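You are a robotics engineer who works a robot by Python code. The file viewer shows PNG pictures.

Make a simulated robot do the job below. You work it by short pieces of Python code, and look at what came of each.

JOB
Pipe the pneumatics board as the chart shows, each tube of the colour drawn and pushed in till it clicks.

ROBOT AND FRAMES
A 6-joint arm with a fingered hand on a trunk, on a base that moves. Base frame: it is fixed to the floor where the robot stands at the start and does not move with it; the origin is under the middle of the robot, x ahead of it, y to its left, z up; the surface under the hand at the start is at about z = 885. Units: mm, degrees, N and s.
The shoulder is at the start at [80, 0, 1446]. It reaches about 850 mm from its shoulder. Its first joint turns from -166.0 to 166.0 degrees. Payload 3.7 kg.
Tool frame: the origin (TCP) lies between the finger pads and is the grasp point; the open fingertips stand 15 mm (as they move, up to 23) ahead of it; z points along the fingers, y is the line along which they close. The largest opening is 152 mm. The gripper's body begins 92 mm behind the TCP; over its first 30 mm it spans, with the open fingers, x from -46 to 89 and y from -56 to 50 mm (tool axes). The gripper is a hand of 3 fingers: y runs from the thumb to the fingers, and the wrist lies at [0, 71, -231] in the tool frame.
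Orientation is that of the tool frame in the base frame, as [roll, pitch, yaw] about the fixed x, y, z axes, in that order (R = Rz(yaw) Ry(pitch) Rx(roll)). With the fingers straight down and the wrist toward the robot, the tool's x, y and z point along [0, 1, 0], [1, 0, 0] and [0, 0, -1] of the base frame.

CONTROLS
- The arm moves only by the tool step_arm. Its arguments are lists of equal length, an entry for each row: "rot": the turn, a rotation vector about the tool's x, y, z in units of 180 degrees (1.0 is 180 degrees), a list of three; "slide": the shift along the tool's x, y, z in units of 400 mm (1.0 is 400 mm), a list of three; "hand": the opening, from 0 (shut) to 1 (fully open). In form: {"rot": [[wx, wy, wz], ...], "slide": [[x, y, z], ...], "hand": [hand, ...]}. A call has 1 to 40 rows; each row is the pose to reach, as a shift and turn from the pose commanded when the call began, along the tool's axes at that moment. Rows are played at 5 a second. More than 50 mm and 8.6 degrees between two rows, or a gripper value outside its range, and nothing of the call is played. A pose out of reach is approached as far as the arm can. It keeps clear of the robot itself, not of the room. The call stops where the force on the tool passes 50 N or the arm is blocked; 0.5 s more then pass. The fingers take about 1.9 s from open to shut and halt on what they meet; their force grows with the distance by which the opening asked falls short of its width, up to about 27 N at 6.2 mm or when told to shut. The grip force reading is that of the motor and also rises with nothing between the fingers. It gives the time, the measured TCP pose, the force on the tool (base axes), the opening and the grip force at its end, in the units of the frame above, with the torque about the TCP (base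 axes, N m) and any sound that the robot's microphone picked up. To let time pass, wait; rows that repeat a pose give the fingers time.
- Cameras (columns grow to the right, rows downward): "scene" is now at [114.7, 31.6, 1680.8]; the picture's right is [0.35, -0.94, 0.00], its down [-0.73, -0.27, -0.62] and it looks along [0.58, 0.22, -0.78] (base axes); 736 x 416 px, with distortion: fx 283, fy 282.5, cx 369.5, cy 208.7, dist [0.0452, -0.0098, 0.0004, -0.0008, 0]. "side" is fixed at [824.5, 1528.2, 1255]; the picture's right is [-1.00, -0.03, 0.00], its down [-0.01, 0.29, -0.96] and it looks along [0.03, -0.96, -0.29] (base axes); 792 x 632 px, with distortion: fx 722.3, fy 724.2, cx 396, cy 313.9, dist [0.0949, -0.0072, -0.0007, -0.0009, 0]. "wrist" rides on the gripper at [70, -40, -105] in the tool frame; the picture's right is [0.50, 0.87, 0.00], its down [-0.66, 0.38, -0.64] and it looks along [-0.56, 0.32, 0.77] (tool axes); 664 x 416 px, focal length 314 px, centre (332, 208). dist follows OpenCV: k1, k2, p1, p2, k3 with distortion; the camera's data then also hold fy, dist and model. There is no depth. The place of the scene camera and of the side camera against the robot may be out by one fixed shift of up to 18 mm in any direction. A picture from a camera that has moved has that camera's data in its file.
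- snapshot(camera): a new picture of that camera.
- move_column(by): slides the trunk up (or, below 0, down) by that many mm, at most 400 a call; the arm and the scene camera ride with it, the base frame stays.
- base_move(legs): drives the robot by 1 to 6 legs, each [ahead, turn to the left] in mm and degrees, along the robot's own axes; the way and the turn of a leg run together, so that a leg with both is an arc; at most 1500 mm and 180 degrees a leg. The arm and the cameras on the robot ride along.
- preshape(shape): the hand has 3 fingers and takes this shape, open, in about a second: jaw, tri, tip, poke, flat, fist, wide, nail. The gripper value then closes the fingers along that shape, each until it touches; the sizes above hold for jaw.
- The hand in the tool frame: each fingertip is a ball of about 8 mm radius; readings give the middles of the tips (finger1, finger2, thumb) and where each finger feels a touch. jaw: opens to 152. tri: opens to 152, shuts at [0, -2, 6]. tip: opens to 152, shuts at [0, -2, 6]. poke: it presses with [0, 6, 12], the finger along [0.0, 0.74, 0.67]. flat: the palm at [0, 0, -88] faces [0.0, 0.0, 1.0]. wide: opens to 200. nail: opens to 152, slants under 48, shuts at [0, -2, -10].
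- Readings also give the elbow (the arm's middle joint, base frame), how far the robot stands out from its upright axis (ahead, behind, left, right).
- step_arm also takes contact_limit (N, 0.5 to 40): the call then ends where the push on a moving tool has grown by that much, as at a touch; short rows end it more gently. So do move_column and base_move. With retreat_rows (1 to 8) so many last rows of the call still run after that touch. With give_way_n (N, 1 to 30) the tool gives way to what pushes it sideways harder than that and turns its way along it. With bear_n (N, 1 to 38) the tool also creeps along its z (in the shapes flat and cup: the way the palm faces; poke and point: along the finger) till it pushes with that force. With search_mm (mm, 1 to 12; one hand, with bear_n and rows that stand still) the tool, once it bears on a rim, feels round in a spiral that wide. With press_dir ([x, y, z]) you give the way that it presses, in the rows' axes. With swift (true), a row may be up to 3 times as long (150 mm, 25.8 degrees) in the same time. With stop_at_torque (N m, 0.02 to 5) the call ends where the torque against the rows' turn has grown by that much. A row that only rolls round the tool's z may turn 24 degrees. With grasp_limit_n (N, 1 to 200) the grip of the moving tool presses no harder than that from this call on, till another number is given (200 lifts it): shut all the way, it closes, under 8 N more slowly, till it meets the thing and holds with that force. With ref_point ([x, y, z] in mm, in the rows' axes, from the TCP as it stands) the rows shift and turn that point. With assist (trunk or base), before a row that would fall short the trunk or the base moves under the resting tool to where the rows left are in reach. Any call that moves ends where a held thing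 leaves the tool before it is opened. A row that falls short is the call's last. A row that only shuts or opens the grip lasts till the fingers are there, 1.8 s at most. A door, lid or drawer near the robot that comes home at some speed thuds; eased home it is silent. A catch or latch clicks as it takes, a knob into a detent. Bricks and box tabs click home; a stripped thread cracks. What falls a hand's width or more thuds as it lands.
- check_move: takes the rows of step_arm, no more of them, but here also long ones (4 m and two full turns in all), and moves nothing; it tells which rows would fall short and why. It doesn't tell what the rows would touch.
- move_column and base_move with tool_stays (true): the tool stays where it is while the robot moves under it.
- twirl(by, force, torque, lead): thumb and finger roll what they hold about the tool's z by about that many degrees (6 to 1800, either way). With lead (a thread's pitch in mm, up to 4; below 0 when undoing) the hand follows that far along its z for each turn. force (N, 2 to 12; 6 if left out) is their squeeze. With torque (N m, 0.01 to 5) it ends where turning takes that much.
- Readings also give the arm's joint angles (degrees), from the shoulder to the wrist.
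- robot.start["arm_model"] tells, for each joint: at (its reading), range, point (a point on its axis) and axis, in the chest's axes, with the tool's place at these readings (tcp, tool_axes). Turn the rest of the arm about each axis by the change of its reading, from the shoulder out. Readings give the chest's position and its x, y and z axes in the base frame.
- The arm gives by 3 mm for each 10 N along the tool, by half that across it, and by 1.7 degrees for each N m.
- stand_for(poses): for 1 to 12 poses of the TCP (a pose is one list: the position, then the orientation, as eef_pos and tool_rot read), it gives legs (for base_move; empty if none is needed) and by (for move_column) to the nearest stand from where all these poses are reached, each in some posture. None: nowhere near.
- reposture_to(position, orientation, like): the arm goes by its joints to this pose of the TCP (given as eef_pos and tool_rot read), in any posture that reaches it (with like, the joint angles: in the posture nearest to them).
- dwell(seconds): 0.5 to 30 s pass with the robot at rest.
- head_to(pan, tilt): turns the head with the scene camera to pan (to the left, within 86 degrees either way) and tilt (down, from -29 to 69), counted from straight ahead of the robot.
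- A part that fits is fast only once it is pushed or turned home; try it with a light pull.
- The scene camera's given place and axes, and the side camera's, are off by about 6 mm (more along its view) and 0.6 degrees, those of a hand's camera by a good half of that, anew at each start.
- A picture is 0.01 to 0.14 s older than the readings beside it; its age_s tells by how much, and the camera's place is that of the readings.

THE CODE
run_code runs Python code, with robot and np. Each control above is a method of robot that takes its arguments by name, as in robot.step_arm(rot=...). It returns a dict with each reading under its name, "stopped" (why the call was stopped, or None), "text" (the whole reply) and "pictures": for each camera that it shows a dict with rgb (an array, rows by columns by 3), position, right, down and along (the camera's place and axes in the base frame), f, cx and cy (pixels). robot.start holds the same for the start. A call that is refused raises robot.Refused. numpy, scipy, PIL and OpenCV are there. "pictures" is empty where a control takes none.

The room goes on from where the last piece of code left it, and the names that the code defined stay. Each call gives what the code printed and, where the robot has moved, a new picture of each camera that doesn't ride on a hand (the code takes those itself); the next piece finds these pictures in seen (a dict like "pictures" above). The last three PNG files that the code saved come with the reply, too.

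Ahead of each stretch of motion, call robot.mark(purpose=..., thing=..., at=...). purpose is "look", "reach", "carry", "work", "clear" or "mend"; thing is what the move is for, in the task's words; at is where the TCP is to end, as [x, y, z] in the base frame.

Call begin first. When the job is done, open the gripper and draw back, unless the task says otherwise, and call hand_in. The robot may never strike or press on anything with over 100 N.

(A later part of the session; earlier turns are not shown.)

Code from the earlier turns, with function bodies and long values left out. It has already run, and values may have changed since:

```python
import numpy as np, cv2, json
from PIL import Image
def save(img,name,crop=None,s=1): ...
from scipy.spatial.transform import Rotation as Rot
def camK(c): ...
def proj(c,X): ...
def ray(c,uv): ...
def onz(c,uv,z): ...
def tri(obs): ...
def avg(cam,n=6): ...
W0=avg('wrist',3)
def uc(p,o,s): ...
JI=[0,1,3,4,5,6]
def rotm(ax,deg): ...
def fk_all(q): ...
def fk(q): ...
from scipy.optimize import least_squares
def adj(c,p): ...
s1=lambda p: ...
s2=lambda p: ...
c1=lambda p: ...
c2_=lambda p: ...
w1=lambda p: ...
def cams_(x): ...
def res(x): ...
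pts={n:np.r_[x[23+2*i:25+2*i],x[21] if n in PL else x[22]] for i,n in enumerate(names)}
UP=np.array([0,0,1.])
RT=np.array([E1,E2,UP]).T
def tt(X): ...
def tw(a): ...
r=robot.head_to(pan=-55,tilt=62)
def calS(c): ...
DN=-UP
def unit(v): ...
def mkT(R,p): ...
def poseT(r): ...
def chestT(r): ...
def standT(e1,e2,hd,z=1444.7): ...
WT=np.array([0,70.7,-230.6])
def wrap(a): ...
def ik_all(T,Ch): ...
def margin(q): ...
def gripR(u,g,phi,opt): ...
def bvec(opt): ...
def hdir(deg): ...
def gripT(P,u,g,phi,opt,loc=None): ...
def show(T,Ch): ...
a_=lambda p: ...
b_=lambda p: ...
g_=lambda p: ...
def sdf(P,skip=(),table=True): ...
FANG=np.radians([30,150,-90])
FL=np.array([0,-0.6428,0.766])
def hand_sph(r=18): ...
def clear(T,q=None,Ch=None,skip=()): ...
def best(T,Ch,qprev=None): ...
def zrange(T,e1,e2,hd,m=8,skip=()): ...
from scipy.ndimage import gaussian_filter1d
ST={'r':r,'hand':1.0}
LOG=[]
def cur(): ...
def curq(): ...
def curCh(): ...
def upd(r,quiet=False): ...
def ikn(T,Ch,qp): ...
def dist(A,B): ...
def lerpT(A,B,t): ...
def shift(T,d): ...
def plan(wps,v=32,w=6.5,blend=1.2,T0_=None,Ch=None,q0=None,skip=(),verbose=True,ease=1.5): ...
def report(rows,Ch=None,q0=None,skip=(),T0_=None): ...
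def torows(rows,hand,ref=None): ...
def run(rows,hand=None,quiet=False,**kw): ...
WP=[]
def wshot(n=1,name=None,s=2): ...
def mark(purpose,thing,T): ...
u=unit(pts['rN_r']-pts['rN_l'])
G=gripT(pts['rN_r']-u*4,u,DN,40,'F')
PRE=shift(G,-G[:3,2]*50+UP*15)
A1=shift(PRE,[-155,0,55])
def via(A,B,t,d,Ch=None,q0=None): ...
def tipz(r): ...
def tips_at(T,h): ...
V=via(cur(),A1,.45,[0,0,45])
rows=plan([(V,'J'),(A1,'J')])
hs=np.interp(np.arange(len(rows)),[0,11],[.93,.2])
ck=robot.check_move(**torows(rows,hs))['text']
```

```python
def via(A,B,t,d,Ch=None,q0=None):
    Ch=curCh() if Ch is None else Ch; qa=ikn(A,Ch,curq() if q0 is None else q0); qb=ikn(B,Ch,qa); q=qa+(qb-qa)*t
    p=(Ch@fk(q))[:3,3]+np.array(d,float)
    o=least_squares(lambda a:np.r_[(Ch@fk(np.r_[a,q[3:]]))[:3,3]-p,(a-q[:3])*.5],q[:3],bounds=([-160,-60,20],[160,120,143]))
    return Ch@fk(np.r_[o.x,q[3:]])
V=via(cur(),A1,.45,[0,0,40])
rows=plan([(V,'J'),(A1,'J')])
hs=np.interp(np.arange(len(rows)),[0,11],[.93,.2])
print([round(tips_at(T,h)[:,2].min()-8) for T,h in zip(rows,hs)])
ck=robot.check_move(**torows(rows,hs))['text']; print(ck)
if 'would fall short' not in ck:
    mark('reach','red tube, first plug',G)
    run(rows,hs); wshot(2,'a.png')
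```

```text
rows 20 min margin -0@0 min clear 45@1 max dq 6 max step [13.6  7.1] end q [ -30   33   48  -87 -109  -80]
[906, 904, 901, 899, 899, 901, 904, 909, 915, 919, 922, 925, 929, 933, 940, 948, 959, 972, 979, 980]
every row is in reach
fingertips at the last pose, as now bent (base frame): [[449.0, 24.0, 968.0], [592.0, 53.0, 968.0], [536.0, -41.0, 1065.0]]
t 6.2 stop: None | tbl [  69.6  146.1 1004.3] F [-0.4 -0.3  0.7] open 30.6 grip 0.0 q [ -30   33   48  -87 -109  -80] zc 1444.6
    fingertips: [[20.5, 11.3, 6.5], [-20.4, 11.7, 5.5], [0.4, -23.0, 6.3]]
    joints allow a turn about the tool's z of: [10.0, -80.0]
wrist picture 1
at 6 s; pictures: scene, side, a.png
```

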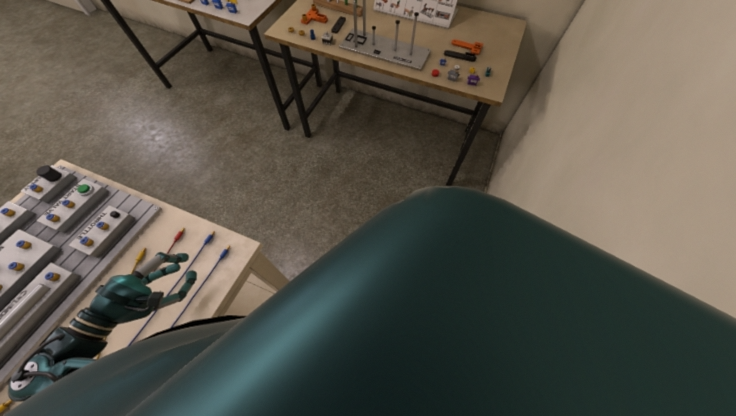

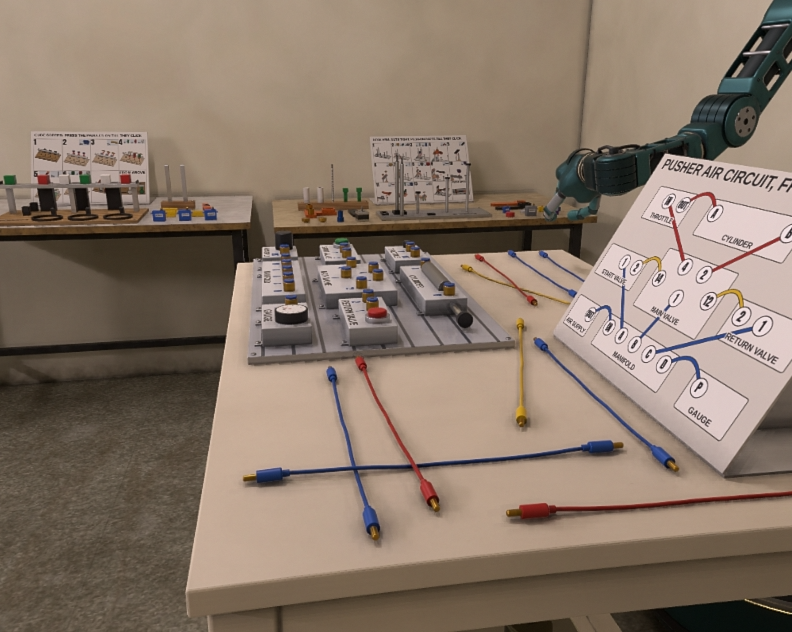

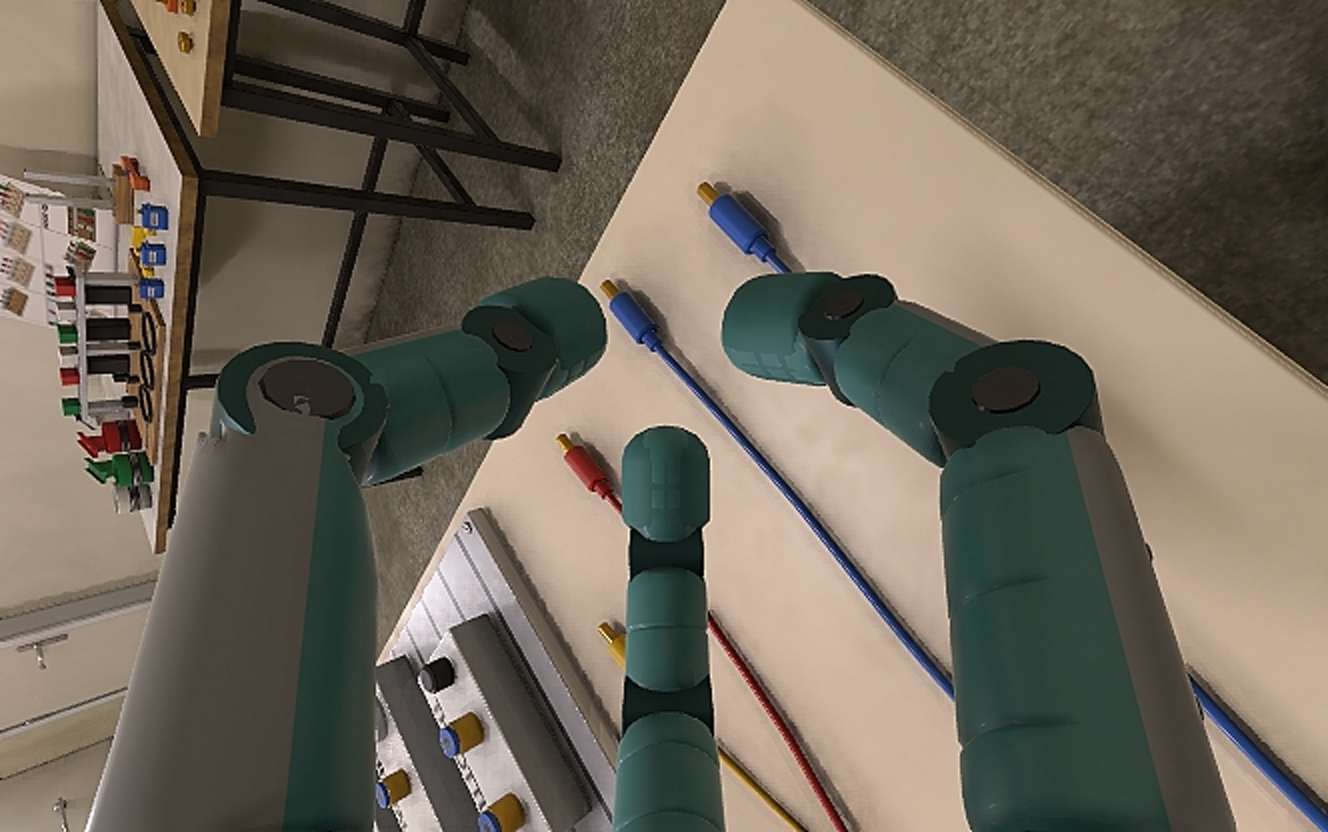

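```python
mark('reach','red tube, first plug',G)
upd(robot.head_to(pan=8,tilt=52),True)
upd(robot.base_move(legs=[[153,0]])); print(ST['r']['robot x, y, heading'],ST['r']['stands out'])
wshot(2,'a.png')
upd(robot.move_column(by=-55)); wshot(2,'b.png')
```

```text
t 9.5 stop: None | tbl [ 215.   116.7 1006.4] F [-0.9 -0.1 -0.5] open 30.6 grip 0.1 q [ -30   33   48  -87 -109  -80] zc 1446.2
    fingertips: [[20.5, 11.3, 6.5], [-20.4, 11.7, 5.5], [0.4, -23.0, 6.3]]
[152.0, -0.2, -0.2] [576.0, 268.0, 304.0, 304.0]
wrist picture 2
t 10.7 stop: None | tbl [217.2 116.7 950.3] F [0.  0.1 0.4] open 30.6 grip 0.1 q [ -30   33   47  -86 -109  -79] zc 1394.2
    fingertips: [[20.5, 11.3, 6.5], [-20.4, 11.7, 5.5], [0.4, -23.0, 6.3]]
wrist picture 3
at 11 s; pictures: scene, side, a.png, b.png
```

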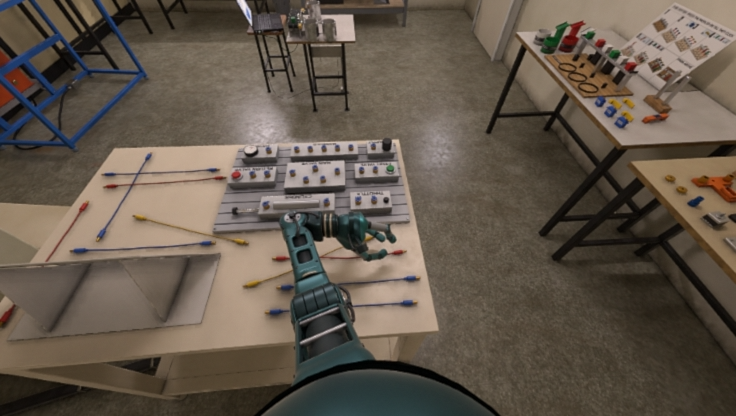

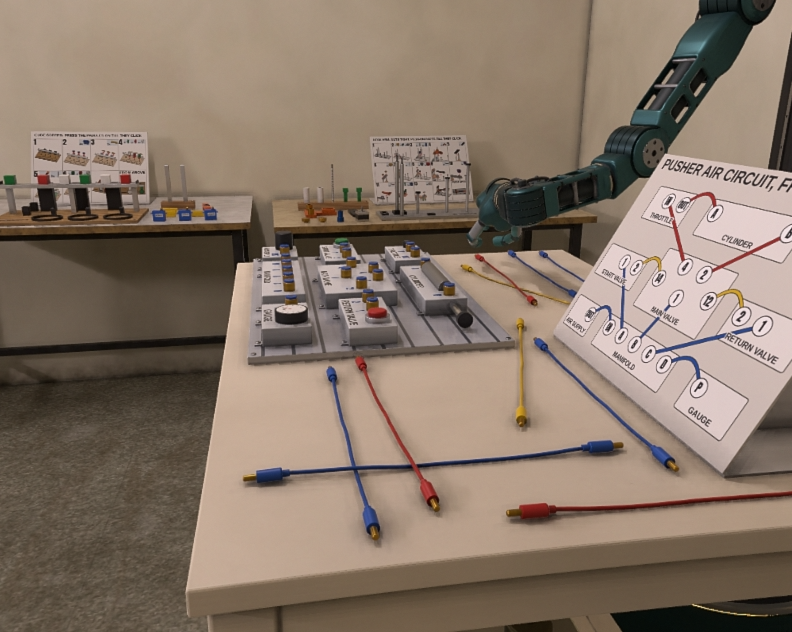

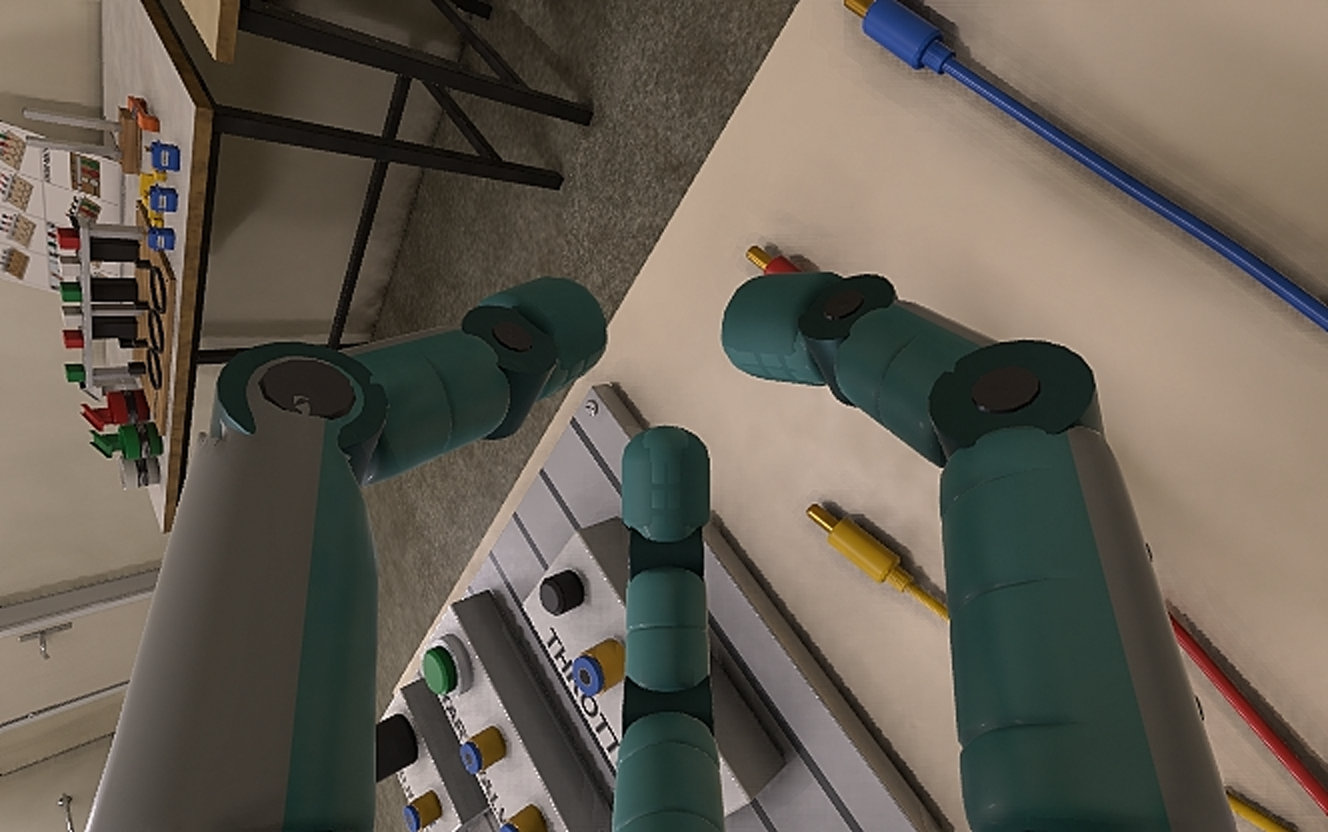

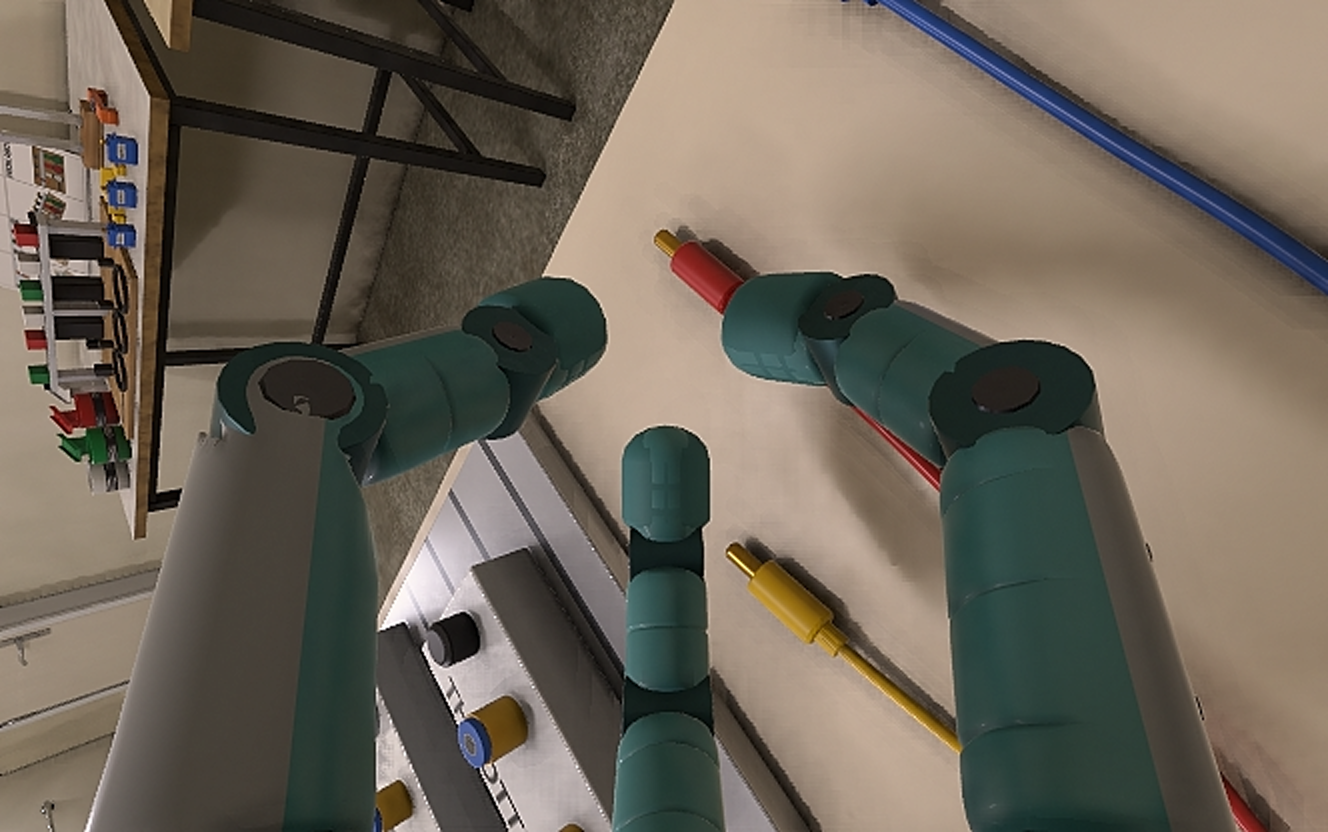

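```python
for i,c in enumerate(WP):
    K,D,R,p=camK(c); Ti=np.linalg.inv(c['T']); print(i,np.round(Ti[:3,:3]@p+Ti[:3,3],2).tolist(),np.round(R@c['T'][:3,:3],4).tolist())
im=WP[3]['rgb']
for n,(x_,y_) in {'red':(352,138),'yel':(395,300),'brass':(371,280),'brass2':(333,121),'blue':(560,72),'table':(420,60),'shadow':(440,220),'teal':(333,240),'tealdark':(333,275),'grey':(110,300),'plate':(250,250),'cap':(240,366),'portbrass':(253,360),'block':(260,320)}.items(): print(n,im[y_,x_])
save(WP[3]['rgb'],'a.png',(300,95,480,345),5)
save(WP[1]['rgb'],'b.png',(260,70,420,270),6)
```

```text
0 [69.1, -40.1, -104.5] [[0.4997, 0.8662, -0.0011], [-0.6635, 0.3819, -0.6433], [-0.5568, 0.3222, 0.7656]]
1 [69.31, -39.98, -106.34] [[0.5001, 0.866, -0.0023], [-0.6637, 0.3816, -0.6434], [-0.5563, 0.3232, 0.7655]]
2 [70.04, -39.07, -103.73] [[0.4993, 0.8664, 0.0007], [-0.6623, 0.3822, -0.6444], [-0.5586, 0.3213, 0.7647]]
3 [69.77, -40.2, -103.32] [[0.5007, 0.8656, -0.003], [-0.6642, 0.3819, -0.6427], [-0.5552, 0.3238, 0.7661]]
red [138  36  32]
yel [148 108  17]
brass [93 60  0]
brass2 [110  72   8]
blue [34 50 96]
table [186 165 145]
shadow [126 106  90]
teal [36 64 62]
tealdark [19 30 29]
grey [71 64 56]
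plate [162 153 154]
cap [29 42 72]
portbrass [96 67 18]
block [76 70 64]
at 11 s; pictures: a.png, b.png
```

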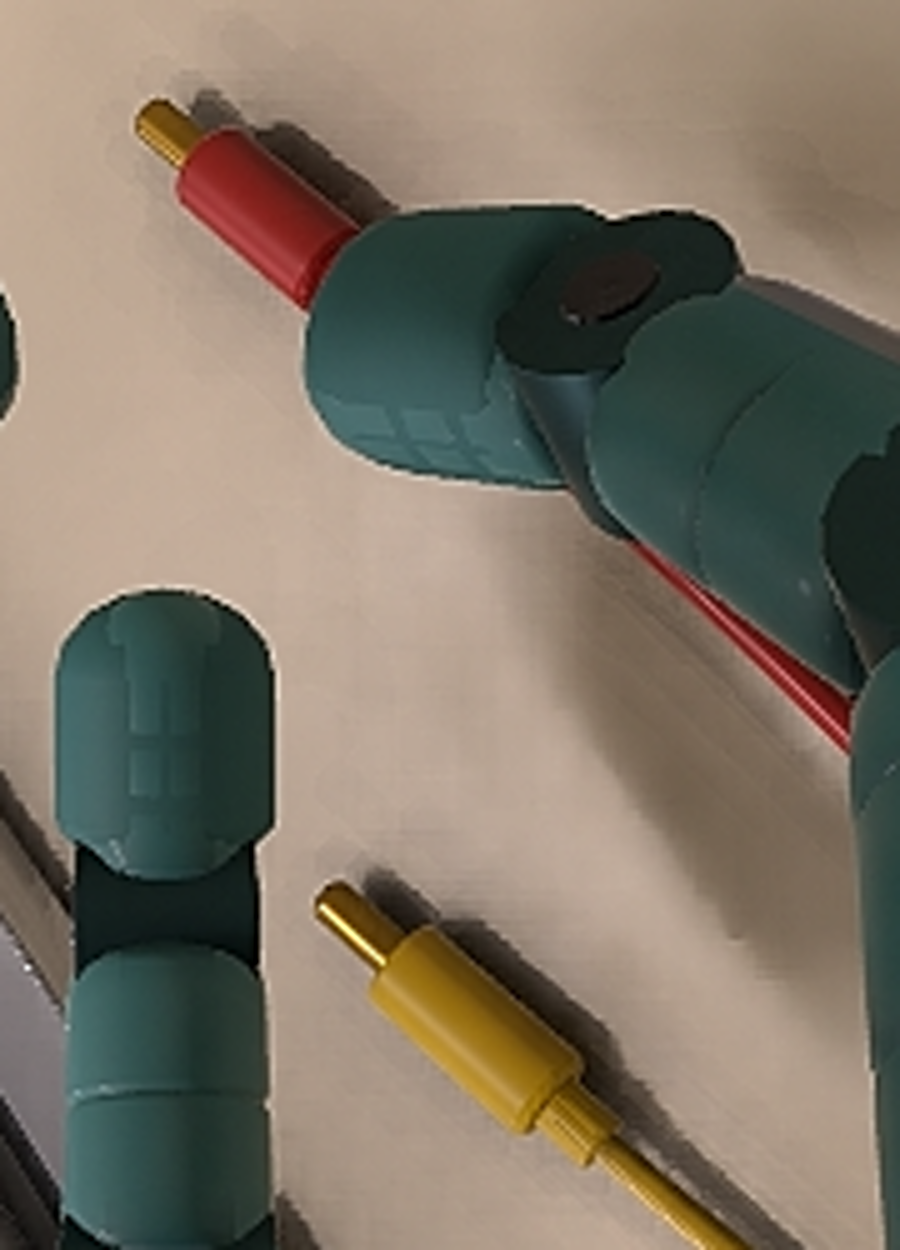

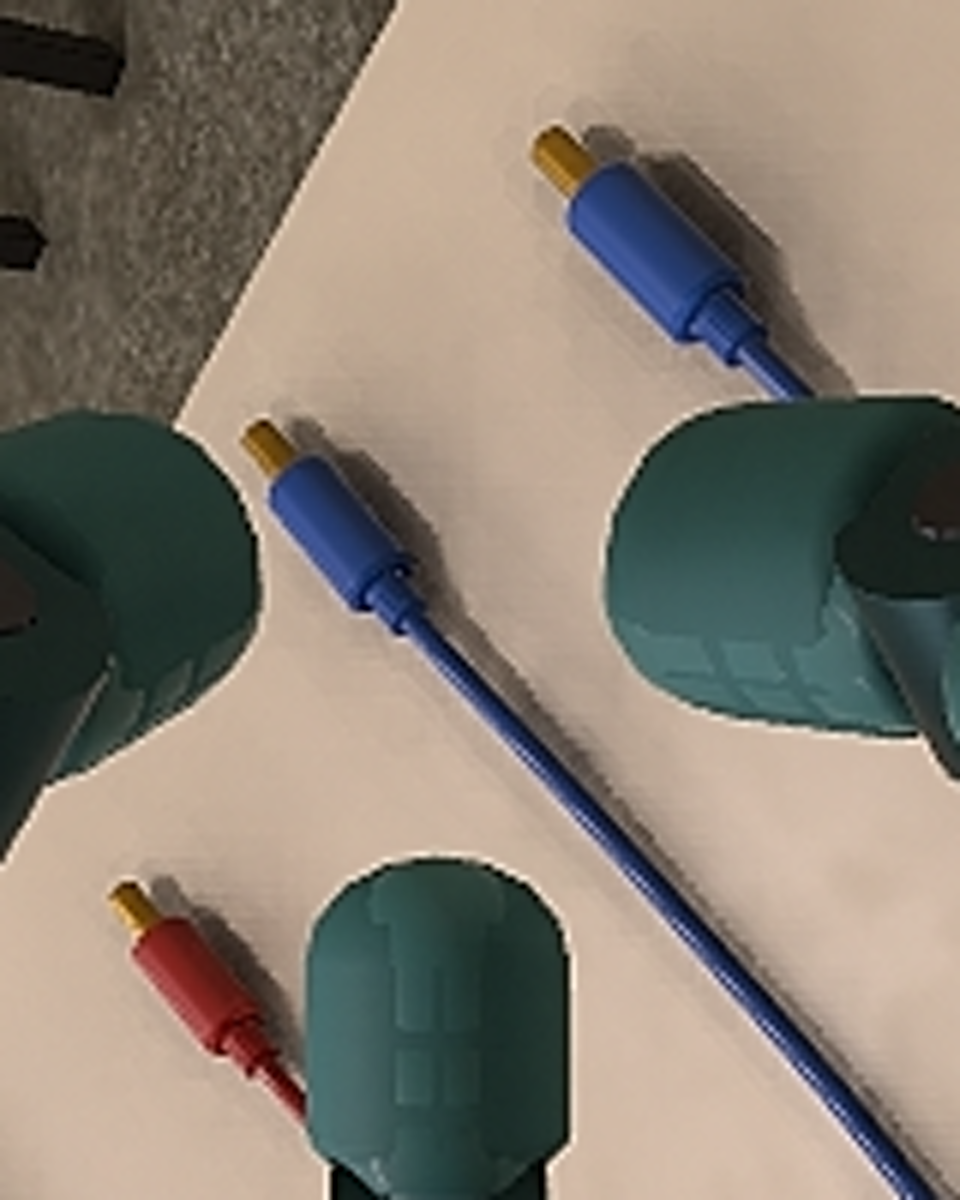

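```python
from scipy.spatial import ConvexHull
from scipy.ndimage import binary_dilation, map_coordinates
WC=np.zeros(6)   # wrist camera correction: shift (camera axes, mm), turn (deg)
def wadj(c,w=None,d=None):
    w=WC if w is None else w
    K,D,R,p=camK(c); R2=Rot.from_rotvec(np.radians(w[3:6])).as_matrix()@R; p2=p+R.T@w[:3]
    if d is not None: p2=p2+d[:3]; R2=Rot.from_rotvec(np.radians(d[3:6])).as_matrix()@R2
    return R2,p2
def wproj(Rp,X):
    Xc=(np.atleast_2d(X)-Rp[1])@Rp[0].T; return Xc[:,:2]/np.maximum(Xc[:,2:],5)*313.6+[332,208]
def wcam(c):
    R,p=wadj(c); return dict(c,right=R[0],down=R[1],along=R[2],position=p)
def masks(c):
    if 'm' in c: return c['m']
    im=cv2.GaussianBlur(c['rgb'].astype(np.float32),(0,0),.6)+3; R,G,B=im[...,0],im[...,1],im[...,2]
    sg=lambda v:np.clip(v+.5,0,1)
    red=sg((R/G-1.55)/.8); blue=sg((B/G-1.12)/.45)*(B>R); yel=sg((G/B-1.55)/.7)*sg((R/G-1.05)/.1)
    teal=(G>R*1.12)&(B<G*1.13)
    teal=cv2.morphologyEx(teal.astype(np.uint8),cv2.MORPH_OPEN,np.ones((3,3),np.uint8))>0
    c['m']=dict(r=red,b=blue,y=yel,occ=binary_dilation(teal,iterations=2)); return c['m']
CIRC=np.linspace(0,2*np.pi,20,endpoint=False)
def ring(P,u,r):
    a=unit(np.cross(u,[.31,.47,.83])); b=np.cross(u,a); return P+r*(np.cos(CIRC)[:,None]*a+np.sin(CIRC)[:,None]*b)
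def hull(uv): return uv[cv2.convexHull(uv.astype(np.float32),returnPoints=False)[:,0]]
def polysdf(H,px):
    e=np.roll(H,-1,0)-H; L=np.linalg.norm(e,axis=1); k=L>1e-6; n=np.c_[e[k,1],-e[k,0]]/L[k,None]; Hk=H[k]
    if ((H.mean(0)-Hk)*n).sum(1).mean()>0: n=-n
    return (px@n.T-(Hk*n).sum(1)).max(1)
DIM=np.array([6.5,25.,3.,13.,3.8,7.,2.2])  # sleeve r, length, stem r, length, relief r, length, tube r
def plugparts(Rp,P,u,dim=None):
    rs,Ls,rt,Lt,rr,Lr,rb=DIM if dim is None else dim; h=Ls/2
    f=lambda L:hull(wproj(Rp,np.concatenate([ring(P+u*s,u,r) for s,r in L])))
    return [f([(-h,rs-.5),(-h+.5,rs),(h-.5,rs),(h,rs-.5)]),f([(h,rt),(h+Lt-1,rt),(h+Lt,rt-1)]),f([(-h,rr),(-h-Lr,rr)]),f([(-h-Lr,rb),(-h-Lr-14,rb)])]
def plugobs(c,col,P,u,pad=7,Rp=None,extra=None):
    Rp=wadj(c) if Rp is None else Rp; pa=plugparts(Rp,P,u); A=np.concatenate(pa[:3]); m=masks(c)
    x0,y0=np.maximum(np.floor(A.min(0)-pad),0).astype(int); x1,y1=np.minimum(np.ceil(A.max(0)+pad),[663,415]).astype(int)
    X,Y=np.meshgrid(np.arange(x0,x1+1),np.arange(y0,y1+1)); px=np.c_[X.ravel(),Y.ravel()]
    d=np.min([polysdf(H,px) for H in pa[:3]],0); occ=m['occ'] if extra is None else m['occ']|extra
    k=(d<pad)&~occ[px[:,1],px[:,0]]; px=px[k]
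    return dict(px=px.astype(float),col=col,mc=m[col][px[:,1],px[:,0]],my=m['y'][px[:,1],px[:,0]])
def plugres(ob,Rp,P,u,dim=None,soft=1.6,bias=0.):
    pa=plugparts(Rp,P,u,dim); d=[polysdf(H,ob['px'])-bias for H in pa]; f=lambda v:np.clip(.5-v/soft,0,1)
    body=f(np.min([d[0],d[2],d[3]],0)); al=f(np.min(d,0))
    if ob['col']=='y': return al-ob['my']
    return np.r_[al-np.maximum(ob['mc'],ob['my']),(body-ob['mc'])*.7*(d[1]>0)+(body-ob['mc'])*.4*(d[1]<=0)*(((Rp[1]-P)@u)<0)]
def udir(yaw,pit=0): return np.cos(np.radians(pit))*hdir(yaw)+np.sin(np.radians(pit))*DN
def overlay(c,polys,crop=None,s=5,ptsx=None):
    if crop is None:
        A=np.concatenate(polys); m=A.mean(0); w=max(np.ptp(A,axis=0).max()/2+12,35); crop=[int(max(m[0]-w,0)),int(max(m[1]-w,0)),int(min(m[0]+w,664)),int(min(m[1]+w,416))]
    x0,y0,x1,y1=crop; im=cv2.resize(c['rgb'][y0:y1,x0:x1],None,fx=s,fy=s,interpolation=cv2.INTER_CUBIC)
    for H in polys: cv2.polylines(im,[np.round(((H-[x0,y0]+.5)*s-.5)*16).astype(np.int32)],True,(0,255,0),1,cv2.LINE_AA,4)
    if ptsx is not None:
        for p in ptsx: cv2.drawMarker(im,tuple(np.round((p-[x0,y0]+.5)*s-.5).astype(int).tolist()),(255,0,255),cv2.MARKER_CROSS,9,1)
    return im
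def sheet(ims,name,n=4,sz=380):
    ims=[cv2.resize(i,(sz,int(sz*i.shape[0]/i.shape[1])),interpolation=cv2.INTER_AREA)[:sz] for i in ims]; ims=[np.pad(i,((0,sz-i.shape[0]),(0,0),(0,0))) for i in ims]
    while len(ims)%n: ims.append(ims[0]*0)
    Image.fromarray(np.concatenate([np.concatenate(ims[i:i+n],1) for i in range(0,len(ims),n)],0)).save(name)
def fitplug_plane(c,col,P,yaw,z=None,verbose=False):
    z=P[2] if z is None else z; Rp=wadj(c); x=np.r_[P[:2],yaw]
    for pad,soft in ((16,10),(9,4),(6,1.6)):
        ob=plugobs(c,col,np.r_[x[:2],z],udir(x[2]),pad)
        o=least_squares(lambda a:plugres(ob,Rp,np.r_[x[:2]+a[:2],z],udir(x[2]+a[2]*3),soft=soft),np.full(3,1e-3),diff_step=None,jac=numjac(lambda a:plugres(ob,Rp,np.r_[x[:2]+a[:2],z],udir(x[2]+a[2]*3),soft=soft)),max_nfev=20)
        x=x+o.x*[1,1,3]
    return np.r_[x[:2],z],x[2],np.sqrt(np.mean(o.fun**2))
def numjac(f,h=.04):
    def J(a):
        f0=f(a); return np.array([(f(a+h*e)-f0)/h for e in np.eye(len(a))]).T
    return J
OBS=[(0,'b1_r'),(0,'b2_r'),(0,'rN_r'),(1,'b1_r'),(1,'b2_r'),(1,'rN_r'),(2,'b2_r'),(2,'yN_r'),(3,'rN_r'),(3,'yN_r')]
F0={}; ims=[]
for i,n in OBS:
    P_,yw,e=fitplug_plane(WP[i],n[0],pts[n],-90 if n[0]!='y' else -80); F0[i,n]=(P_,yw); print(i,n,tt(P_),round(yw,1),round(e,3))
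    ims.append(overlay(WP[i],plugparts(wadj(WP[i]),P_,udir(yw))))
sheet(ims,'a.png')
```

```text
0 b1_r [ 72.7  64.6 890. ] -90.1 0.142
0 b2_r [139.3  45.7 890. ] -89.3 0.145
0 rN_r [221.5  71.3 890. ] -84.6 0.179
1 b1_r [ 72.8  67.3 890. ] -90.2 0.125
1 b2_r [139.3  47.7 890. ] -88.9 0.113
1 rN_r [220.7  72.7 890. ] -82.2 0.091
2 b2_r [136.8  47.2 890. ] -90.4 0.106
2 yN_r [270.2 160.1 890. ] -75.2 0.11
3 rN_r [218.6  73.5 890. ] -82.5 0.097
3 yN_r [269.9 160.2 890. ] -75.3 0.145
at 11 s; pictures: a.png
```

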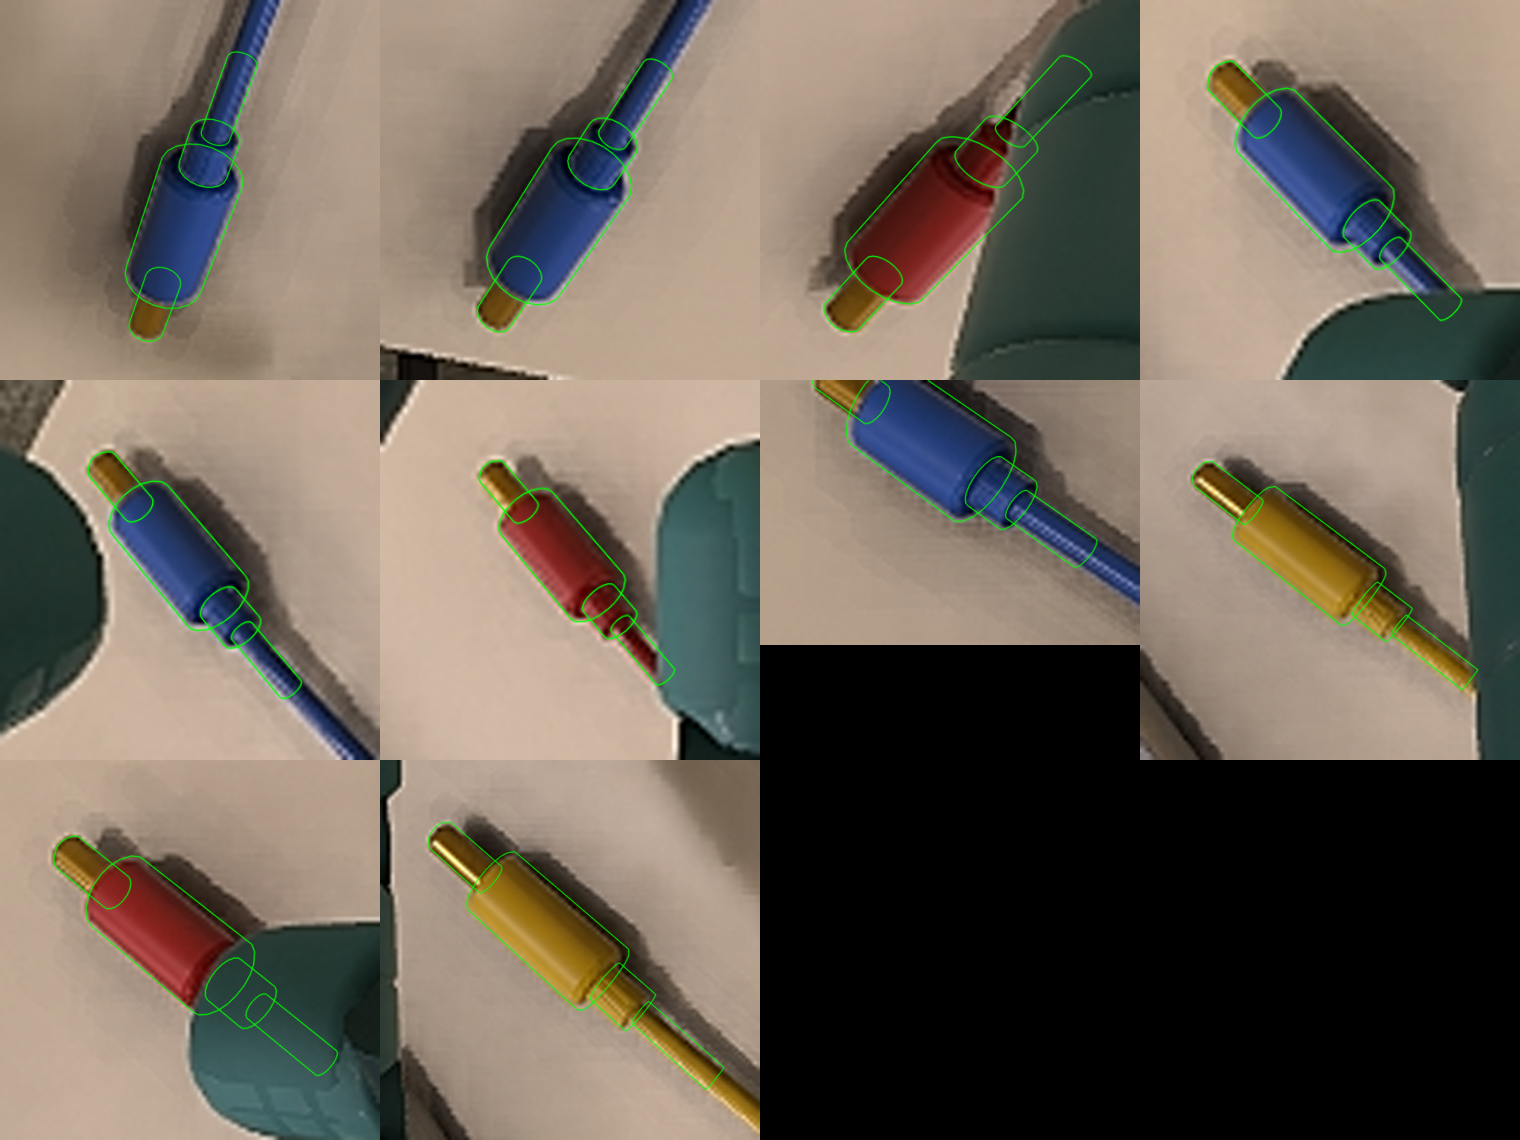

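```python
CAMP=np.array([70,-40,-105.]); CAMP=np.array([69.6,-40.2,-104.6])
al=unit([-0.5567,0.3225,0.7657]); rg=unit([.5,.8660,0]); al=unit(al-rg*(rg@al)); CAMR=np.array([rg,np.cross(al,rg),al])
CAMR=np.array([[.5,.8660,0],[-.6634,.3830,-.6428],[-.5567,.3214,.7660]]); CAMP=np.array([70,-40.2,-104.7])
def toolcam(w=None):
    w=WC if w is None else w
    return Rot.from_rotvec(np.radians(w[3:6])).as_matrix()@CAMR, CAMP+CAMR.T@w[:3]
def tealmask(c):
    im=cv2.GaussianBlur(c['rgb'].astype(np.float32),(0,0),.6)+3; return np.clip((im[...,1]-im[...,0]+2)/16+.5,0,1)
from itertools import product
SPH=np.array([[np.cos(a)*np.cos(b),np.sin(a)*np.cos(b),np.sin(b)] for a in np.linspace(0,2*np.pi,24,endpoint=False) for b in np.linspace(-1.5,1.5,13)])
def tiphull(Rp,i,r,sl,rw,rt,rl,off):
    a=FANG[i]; d=np.array([np.cos(a),np.sin(a),0]); t=np.cross([0,0,1],d); ax=np.cos(np.radians(sl))*np.array([0,0,1.])-np.sin(np.radians(sl))*d; n=np.cross(ax,t)
    C=d*r+[0,0,6]+ax*off; S=SPH[:,:1]*t*rw+SPH[:,1:2]*n*rt+SPH[:,2:]*ax*rl
    return hull(wproj(Rp,np.r_[C+S,C+S-ax*14])),C,ax
TO_=[]
for pi,r_ in ((0,84.),(3,23.3)):
    tm=tealmask(WP[pi]); X,Y=np.meshgrid(np.arange(664),np.arange(416)); px=np.c_[X.ravel(),Y.ravel()].astype(float)
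    for i in range(3):
        H,C,ax=tiphull(toolcam(),i,r_,0 if pi==0 else 25,9.5,9,9,0); uv=wproj(toolcam(),[C,C+ax]); dd=unit(uv[1]-uv[0])
        k=(np.abs(polysdf(H,px))<8)&((px-uv[0])@dd>-8); p=px[k]; TO_.append((pi,r_,i,p,tm[p[:,1].astype(int),p[:,0].astype(int)]))
def tipres(w,s,soft=1.6):
    out=[]
    for pi,r_,i,p,m in TO_:
        H,_,_=tiphull(toolcam(w),i,r_,s[0]*10 if pi==0 else s[1]*10,*s[2:6]); out.append(np.clip(.5-polysdf(H,p)/soft,0,1)-m)
    return np.concatenate(out)
xx=np.r_[np.zeros(6),0,2.5,9.5,9,9,0]
for soft in (6,2):
    f=lambda a:np.r_[tipres(a[:6]*[1,1,1,.3,.3,.3],a[6:],soft),a[:3]/2.5*2,a[3:6]*2]
    o=least_squares(f,xx,jac=numjac(f),max_nfev=30); xx=o.x; print(np.round(xx,2).tolist(),np.sqrt(np.mean(o.fun**2)))
TIPX=xx.copy()
ims=[overlay(WP[pi],[tiphull(toolcam(xx[:6]*[1,1,1,.3,.3,.3]),i,r_,xx[6]*10 if pi==0 else xx[7]*10,*xx[8:])[0]]) for pi,r_,i,p,m in TO_]; sheet(ims,'a.png',3)
ns=['b1_r','b2_r','rN_r','yN_r']
OB_={(i,n):plugobs(WP[i],n[0],F0[i,n][0],udir(F0[i,n][1]),5) for i,n in OBS}
p0={n:np.mean([np.r_[F0[i,m][0][:2],F0[i,m][1]] for i,m in OBS if m==n],0) for n in ns}
def bres(a,sig=.6):
    w=a[:6]*[1,1,1,.3,.3,.3]; dim=np.array([6.5,25.,3.,13.,3.8,7.,2.2])+a[6:13]; z=890+a[13]; out=[a[:3]/2.5*2,a[3:6]*2,tipres(w,a[52:58],2)*.5,a[14:15]*2,a[15:16]*.5]
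    for i,n in OBS:
        j=16+3*ns.index(n); p=p0[n]+a[j:j+3]; d=a[28+6*i:34+6*i]*[sig,sig,sig,sig/8,sig/8,sig/8]
        out.append(plugres(OB_[i,n],wadj(WP[i],w,d),np.r_[p[:2],z],udir(p[2],a[15]),dim,2.5,a[14]))
    out.append(a[28:52]*2); return np.concatenate(out)
for sig in (.01,.7):
    f=lambda a:bres(a,sig); o=least_squares(f,np.r_[xx[:6],np.zeros(46),xx[6:]],jac=numjac(f),max_nfev=15); a=o.x
    print(sig,o.cost,'WC',np.round(a[:6]*[1,1,1,.3,.3,.3],2).tolist(),'dim',np.round(a[6:13]+[6.5,25.,3.,13.,3.8,7.,2.2],2).tolist(),'z',890+a[13],a[14:16]); print((a[28:52].reshape(4,6)))
    print([ (n,tt(np.r_[(p0[n]+a[16+3*j:19+3*j])[:2],0])[:2],round(p0[n][2]+a[18+3*j],1)) for j,n in enumerate(ns)])
```

```text
[0.4, -0.78, 1.68, 0.86, 0.82, -0.77, 0.86, 3.75, 11.04, 10.66, 10.43, -3.88] 0.21560186777835375
[0.75, -1.03, 1.82, 1.26, 1.27, -0.69, 0.72, 3.67, 10.93, 10.62, 10.12, -3.63] 0.19636292450346035
0.01 222.71276291031637 WC [-0.24, -0.96, 0.9, 0.01, -0.02, -0.23] dim [5.97, 23.54, 2.72, 12.58, 3.47, 7.16, 1.88] z 891.8292006615592 [0.1 0.7]
[[-0.   0.   0.  -0.  -0.  -0. ]
 [-0.  -0.  -0.  -0.  -0.  -0. ]
 [-0.  -0.  -0.  -0.  -0.   0. ]
 [ 0.1  0.   0.1  0.   0.  -0. ]]
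[('b1_r', array([71.9, 67.6]), np.float64(-90.2)), ('b2_r', array([137. ,  48.5]), np.float64(-89.6)), ('rN_r', array([217.6,  72.8]), np.float64(-82.9)), ('yN_r', array([268.7, 159. ]), np.float64(-75.2))]
0.7 210.85201474377575 WC [0.45, -1.25, 0.58, 0.19, 0.23, -0.17] dim [6.08, 23.67, 2.84, 12.65, 3.55, 7.26, 1.94] z 891.5771377844952 [0.  0.5]
[[-0.2  1.1  0.8  0.  -0.4 -0.1]
 [-0.1 -0.4 -0.5 -0.4 -0.3  0. ]
 [ 0.4 -0.3 -0.4  0.1  0.1  0.3]
 [ 0.7 -0.   0.5  0.1  0.4 -0.1]]
[('b1_r', array([72.2, 67.3]), np.float64(-90.2)), ('b2_r', array([137.8,  48. ]), np.float64(-89.6)), ('rN_r', array([218.8,  72.5]), np.float64(-82.9)), ('yN_r', array([269.7, 159. ]), np.float64(-75.1))]
at 11 s; pictures: a.png
```

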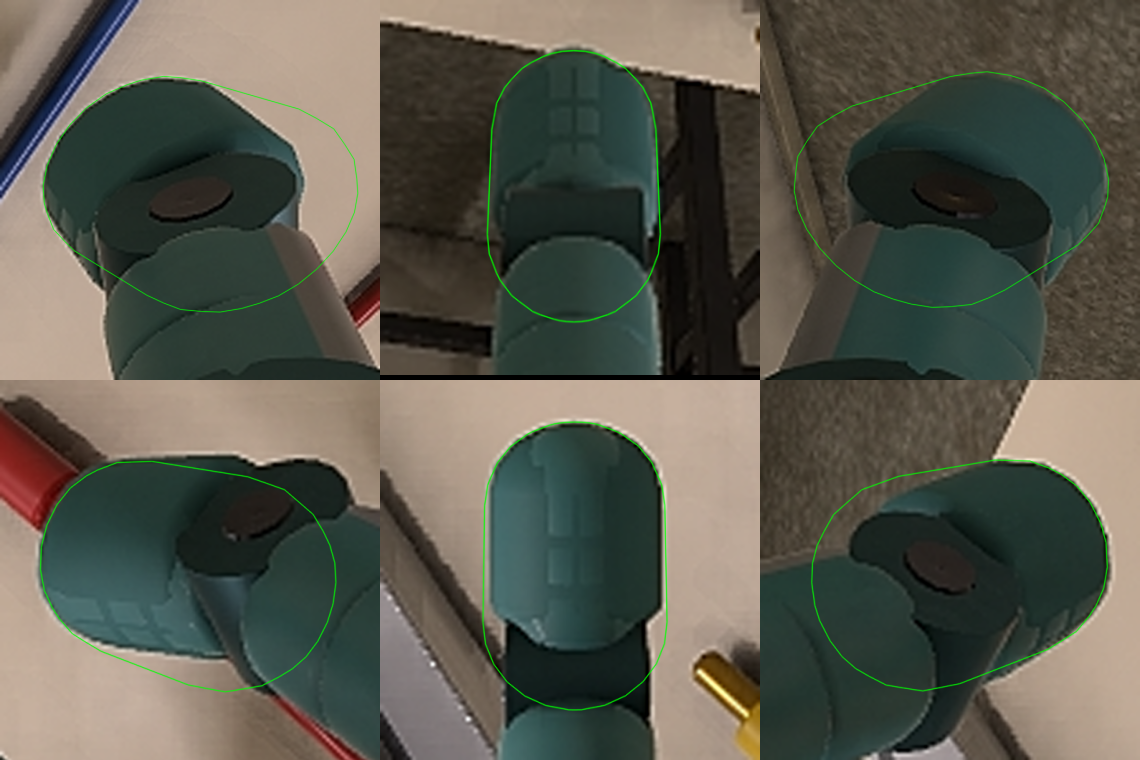

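```python
WC=np.array([.2,-1.15,.7,.1,.12,-.2]); DIM=np.array([6.05,23.8,2.8,12.6,3.5,7.2,1.95]); ZT=885.5
Rc,pc=toolcam()
for i,sg_,uvs in ((0,-1,[(846,303),(1006,389)]),(2,1,[(512,336),(306,390)])):
    a=FANG[i]; d=np.array([np.cos(a),np.sin(a),0]); t=np.cross([0,0,1],d)
    for uv,hw in zip(uvs,(9,10.5)):
        v=np.r_[(uc(uv,(0,0),2)-[332,208])/313.6,1]@Rc; s=(sg_*hw-pc@t)/(v@t); X=pc+s*v; print(i,'r %.1f z %.1f'%(X@d,X[2]))
P_,yw,e=fitplug_plane(WP[3],'r',tw([218.8,72.5,891.5]),-83); print(tt(P_),yw,e)
RN=(tw([218.6,72.6,891.5]),-82.8)
```

```text
0 r 40.5 z -11.1
0 r 53.1 z -44.5
2 r 34.0 z -15.8
2 r 54.4 z -45.1
[217.8  73.1 891.5] -82.97614469060223 0.08670349267073088
at 11 s; pictures: none, as the robot has not moved
```

```python
def hand_sph(rs=(18,18,18)):
    S=[]
    for a,r in zip(FANG,rs):
        d=np.array([np.cos(a),np.sin(a),0])
        for rr,z,R in [(r+14,-13,10),(r*.8+27,-29,10),(41+r*.55,-46,12),(42+r*.25,-68,12),(41,-90,12)]: S.append(np.r_[d*rr+[0,0,z],R])
    for a in np.radians(np.arange(0,360,30)):
        S.append([34*np.cos(a),34*np.sin(a),-108,17]); S.append([26*np.cos(a),26*np.sin(a),-130,20])
    S.append([73,-42,-110,20]); S.append([55,-35,-125,18])
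    for t in (30,60,90): S.append(np.r_[WT+FL*t,37])
    S.append(np.r_[WT,46]); return np.array(S)
HS=hand_sph()
def hr(r): return (r-8)/76
def graspT(P,u,phi,opt,back=6.5,hgt=2.5,g=DN,r=16.2):
    # pose with the pinching tips (closed to radius r) hgt above the plug's axis
    g=unit(g-u*(g@u)); return gripT(P-u*back-g*hgt,u,g,phi,opt,bvec(opt)*r/2+[0,0,6])
u=udir(RN[1]); G=graspT(RN[0],u,38,'F')
mark('reach','red tube, first plug',G)
rows=plan([shift(G,UP*30-u*8),shift(G,UP*15)],v=22)
run(rows,hr(23))
c=wshot(2)
P_,yw,e=fitplug_plane(c,'r',*RN); print(tt(P_),yw,e,dist(cur(),shift(G,UP*15)),tt(cur()[:3,3])-tt(G[:3,3]))
Image.fromarray(overlay(c,plugparts(wadj(c),P_,udir(yw)),(230,70,450,290),4)).save('a.png')
```

```text
rows 4 min margin 8@0 min clear 21@3 max dq 5 max step [19.1  4.4] end q [-27  26  50 -90 -98 -76]
t 12.0 stop: None | tbl [217.5  79.4 917.3] F [ 0.4  0.5 -0.1] open 30.6 grip 0.1 q [-27  26  50 -90 -98 -77] zc 1393.0
    fingertips: [[20.5, 11.3, 6.5], [-20.4, 11.7, 5.5], [0.4, -23.0, 6.3]]
    joints allow a turn about the tool's z of: [30.0, -80.0]
wrist picture 4
[218.3  72.8 891.5] -83.78785286307419 0.08457019879591417 (np.float64(1.89873576388976), np.float64(0.4693759376859791)) [-0.3  0.6 13.2]
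at 12 s; pictures: scene, side, a.png
```

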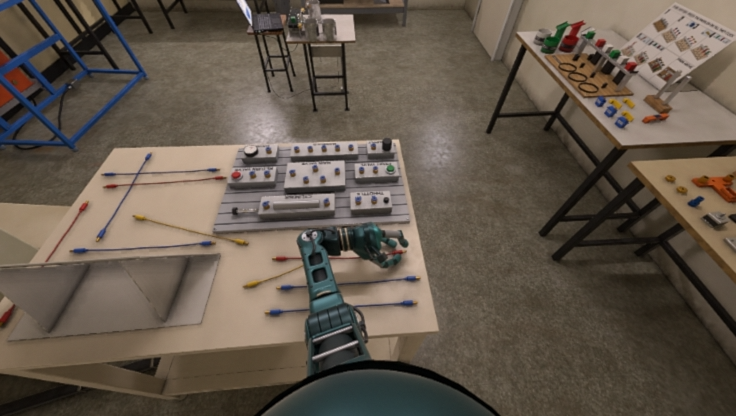

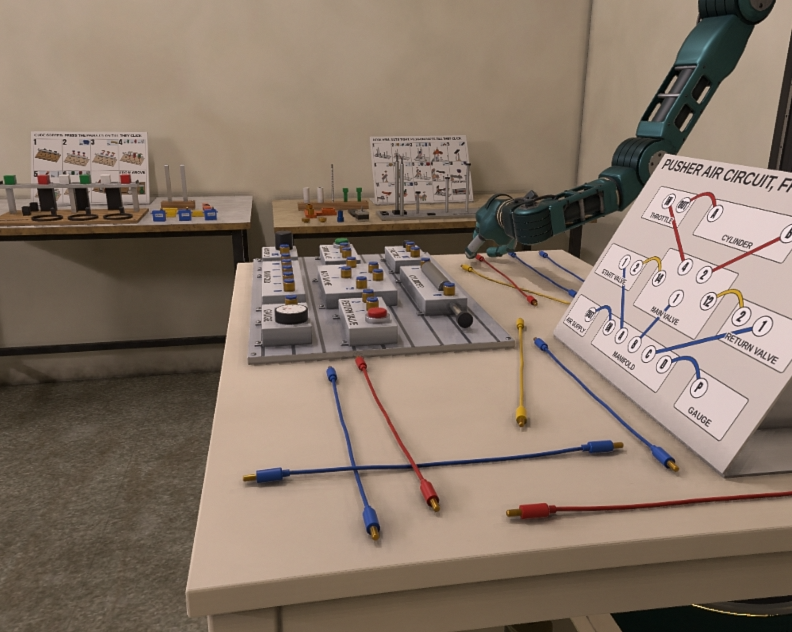

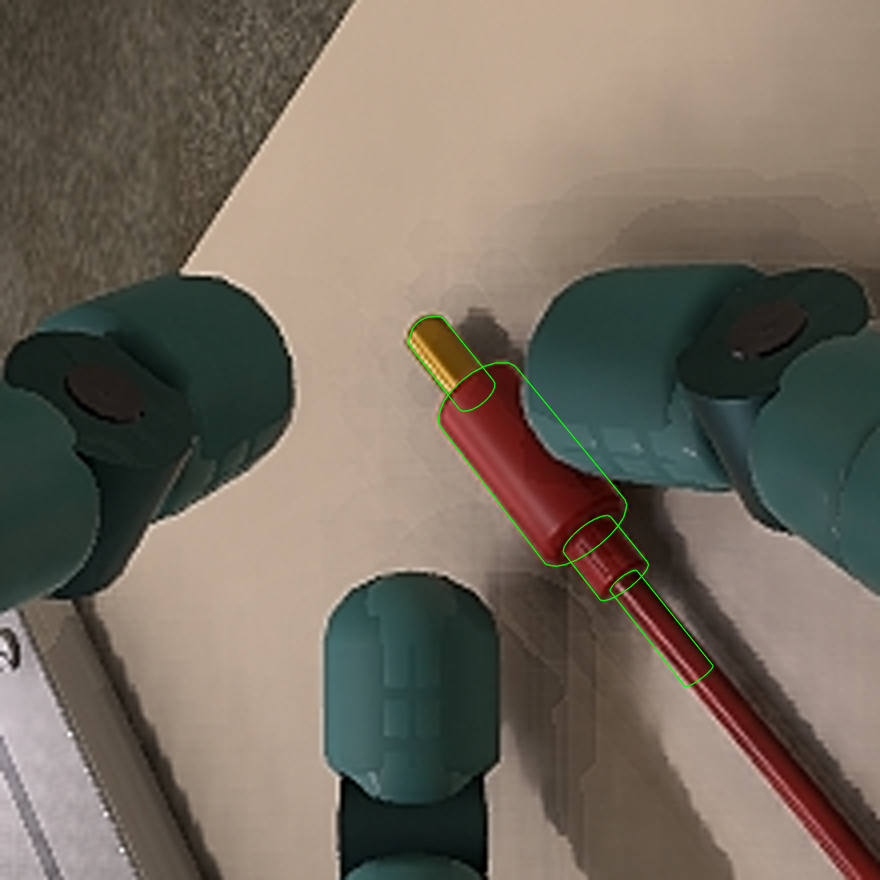

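```python
def camT(c):
    K,D,R,p=camK(c); Rt=R.T@CAMR; return mkT(Rt,p-Rt@CAMP)
def runrel(rows,ref,hand=None,quiet=False,**kw):
    hand=ST['hand'] if hand is None else hand
    r=upd(robot.step_arm(**torows(rows,hand,ref),**kw),quiet); ST['hand']=hand if np.isscalar(hand) else hand[-1]; return r
Tc=camT(c); print(tt(Tc[:3,3]),tt(cur()[:3,3]))
G=graspT(P_,udir(-83.2),38,'F')
rows=[lerpT(Tc,shift(G,UP*6),t) for t in (.5,1)]+[shift(G,UP*z) for z in (4,2.5,1,-.5,-2)]
r=runrel(rows,Tc,hr(23),contact_limit=3)
c=wshot(2); Tc=camT(c); tips=np.array(r['fingertips'])@Tc[:3,:3].T+Tc[:3,3]; print(tt(tips), tt(Tc[:3,3])-tt(G[:3,3]))
P2,yw,e=fitplug_plane(c,'r',P_,-83); print(tt(P2),yw,e)
Image.fromarray(overlay(c,plugparts(wadj(c),P2,udir(yw)),(230,70,450,290),4)).save('a.png')
```

```text
[217.1  78.5 918.4] [217.5  79.4 917.3]
t 13.7 stop: stopped in row 6: the force on the tool changed by as much as was asked; the commanded pose now lies on the row's line, as far along as the tool got | tbl [218.4  79.1 907.1] F [ 0.9 -0.1  1.3] open 30.2 grip 0.0 q [-27  28  44 -90 -98 -72] zc 1392.9
    fingertips: [[19.9, 12.1, 5.8], [-20.4, 11.7, 5.5], [0.4, -23.0, 6.3]]
    touch: [[22.6, 19.1, 11.4], [-23.5, 19.0, 11.1], -]
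    joints allow a turn about the tool's z of: [30.0, -80.0]
    stopped in row 6: the force on the tool changed by as much as was asked; the commanded pose now lies on the row's line, as far along as the tool got
wrist picture 5
[[198.8  79.4 893.5]
 [238.8  84.2 894.2]
 [220.6  60.  921. ]] [ 1.2 -0.   2.6]
[218.6  73.4 891.5] -83.41480691880069 0.1776047232659773
at 14 s; pictures: scene, side, a.png
```

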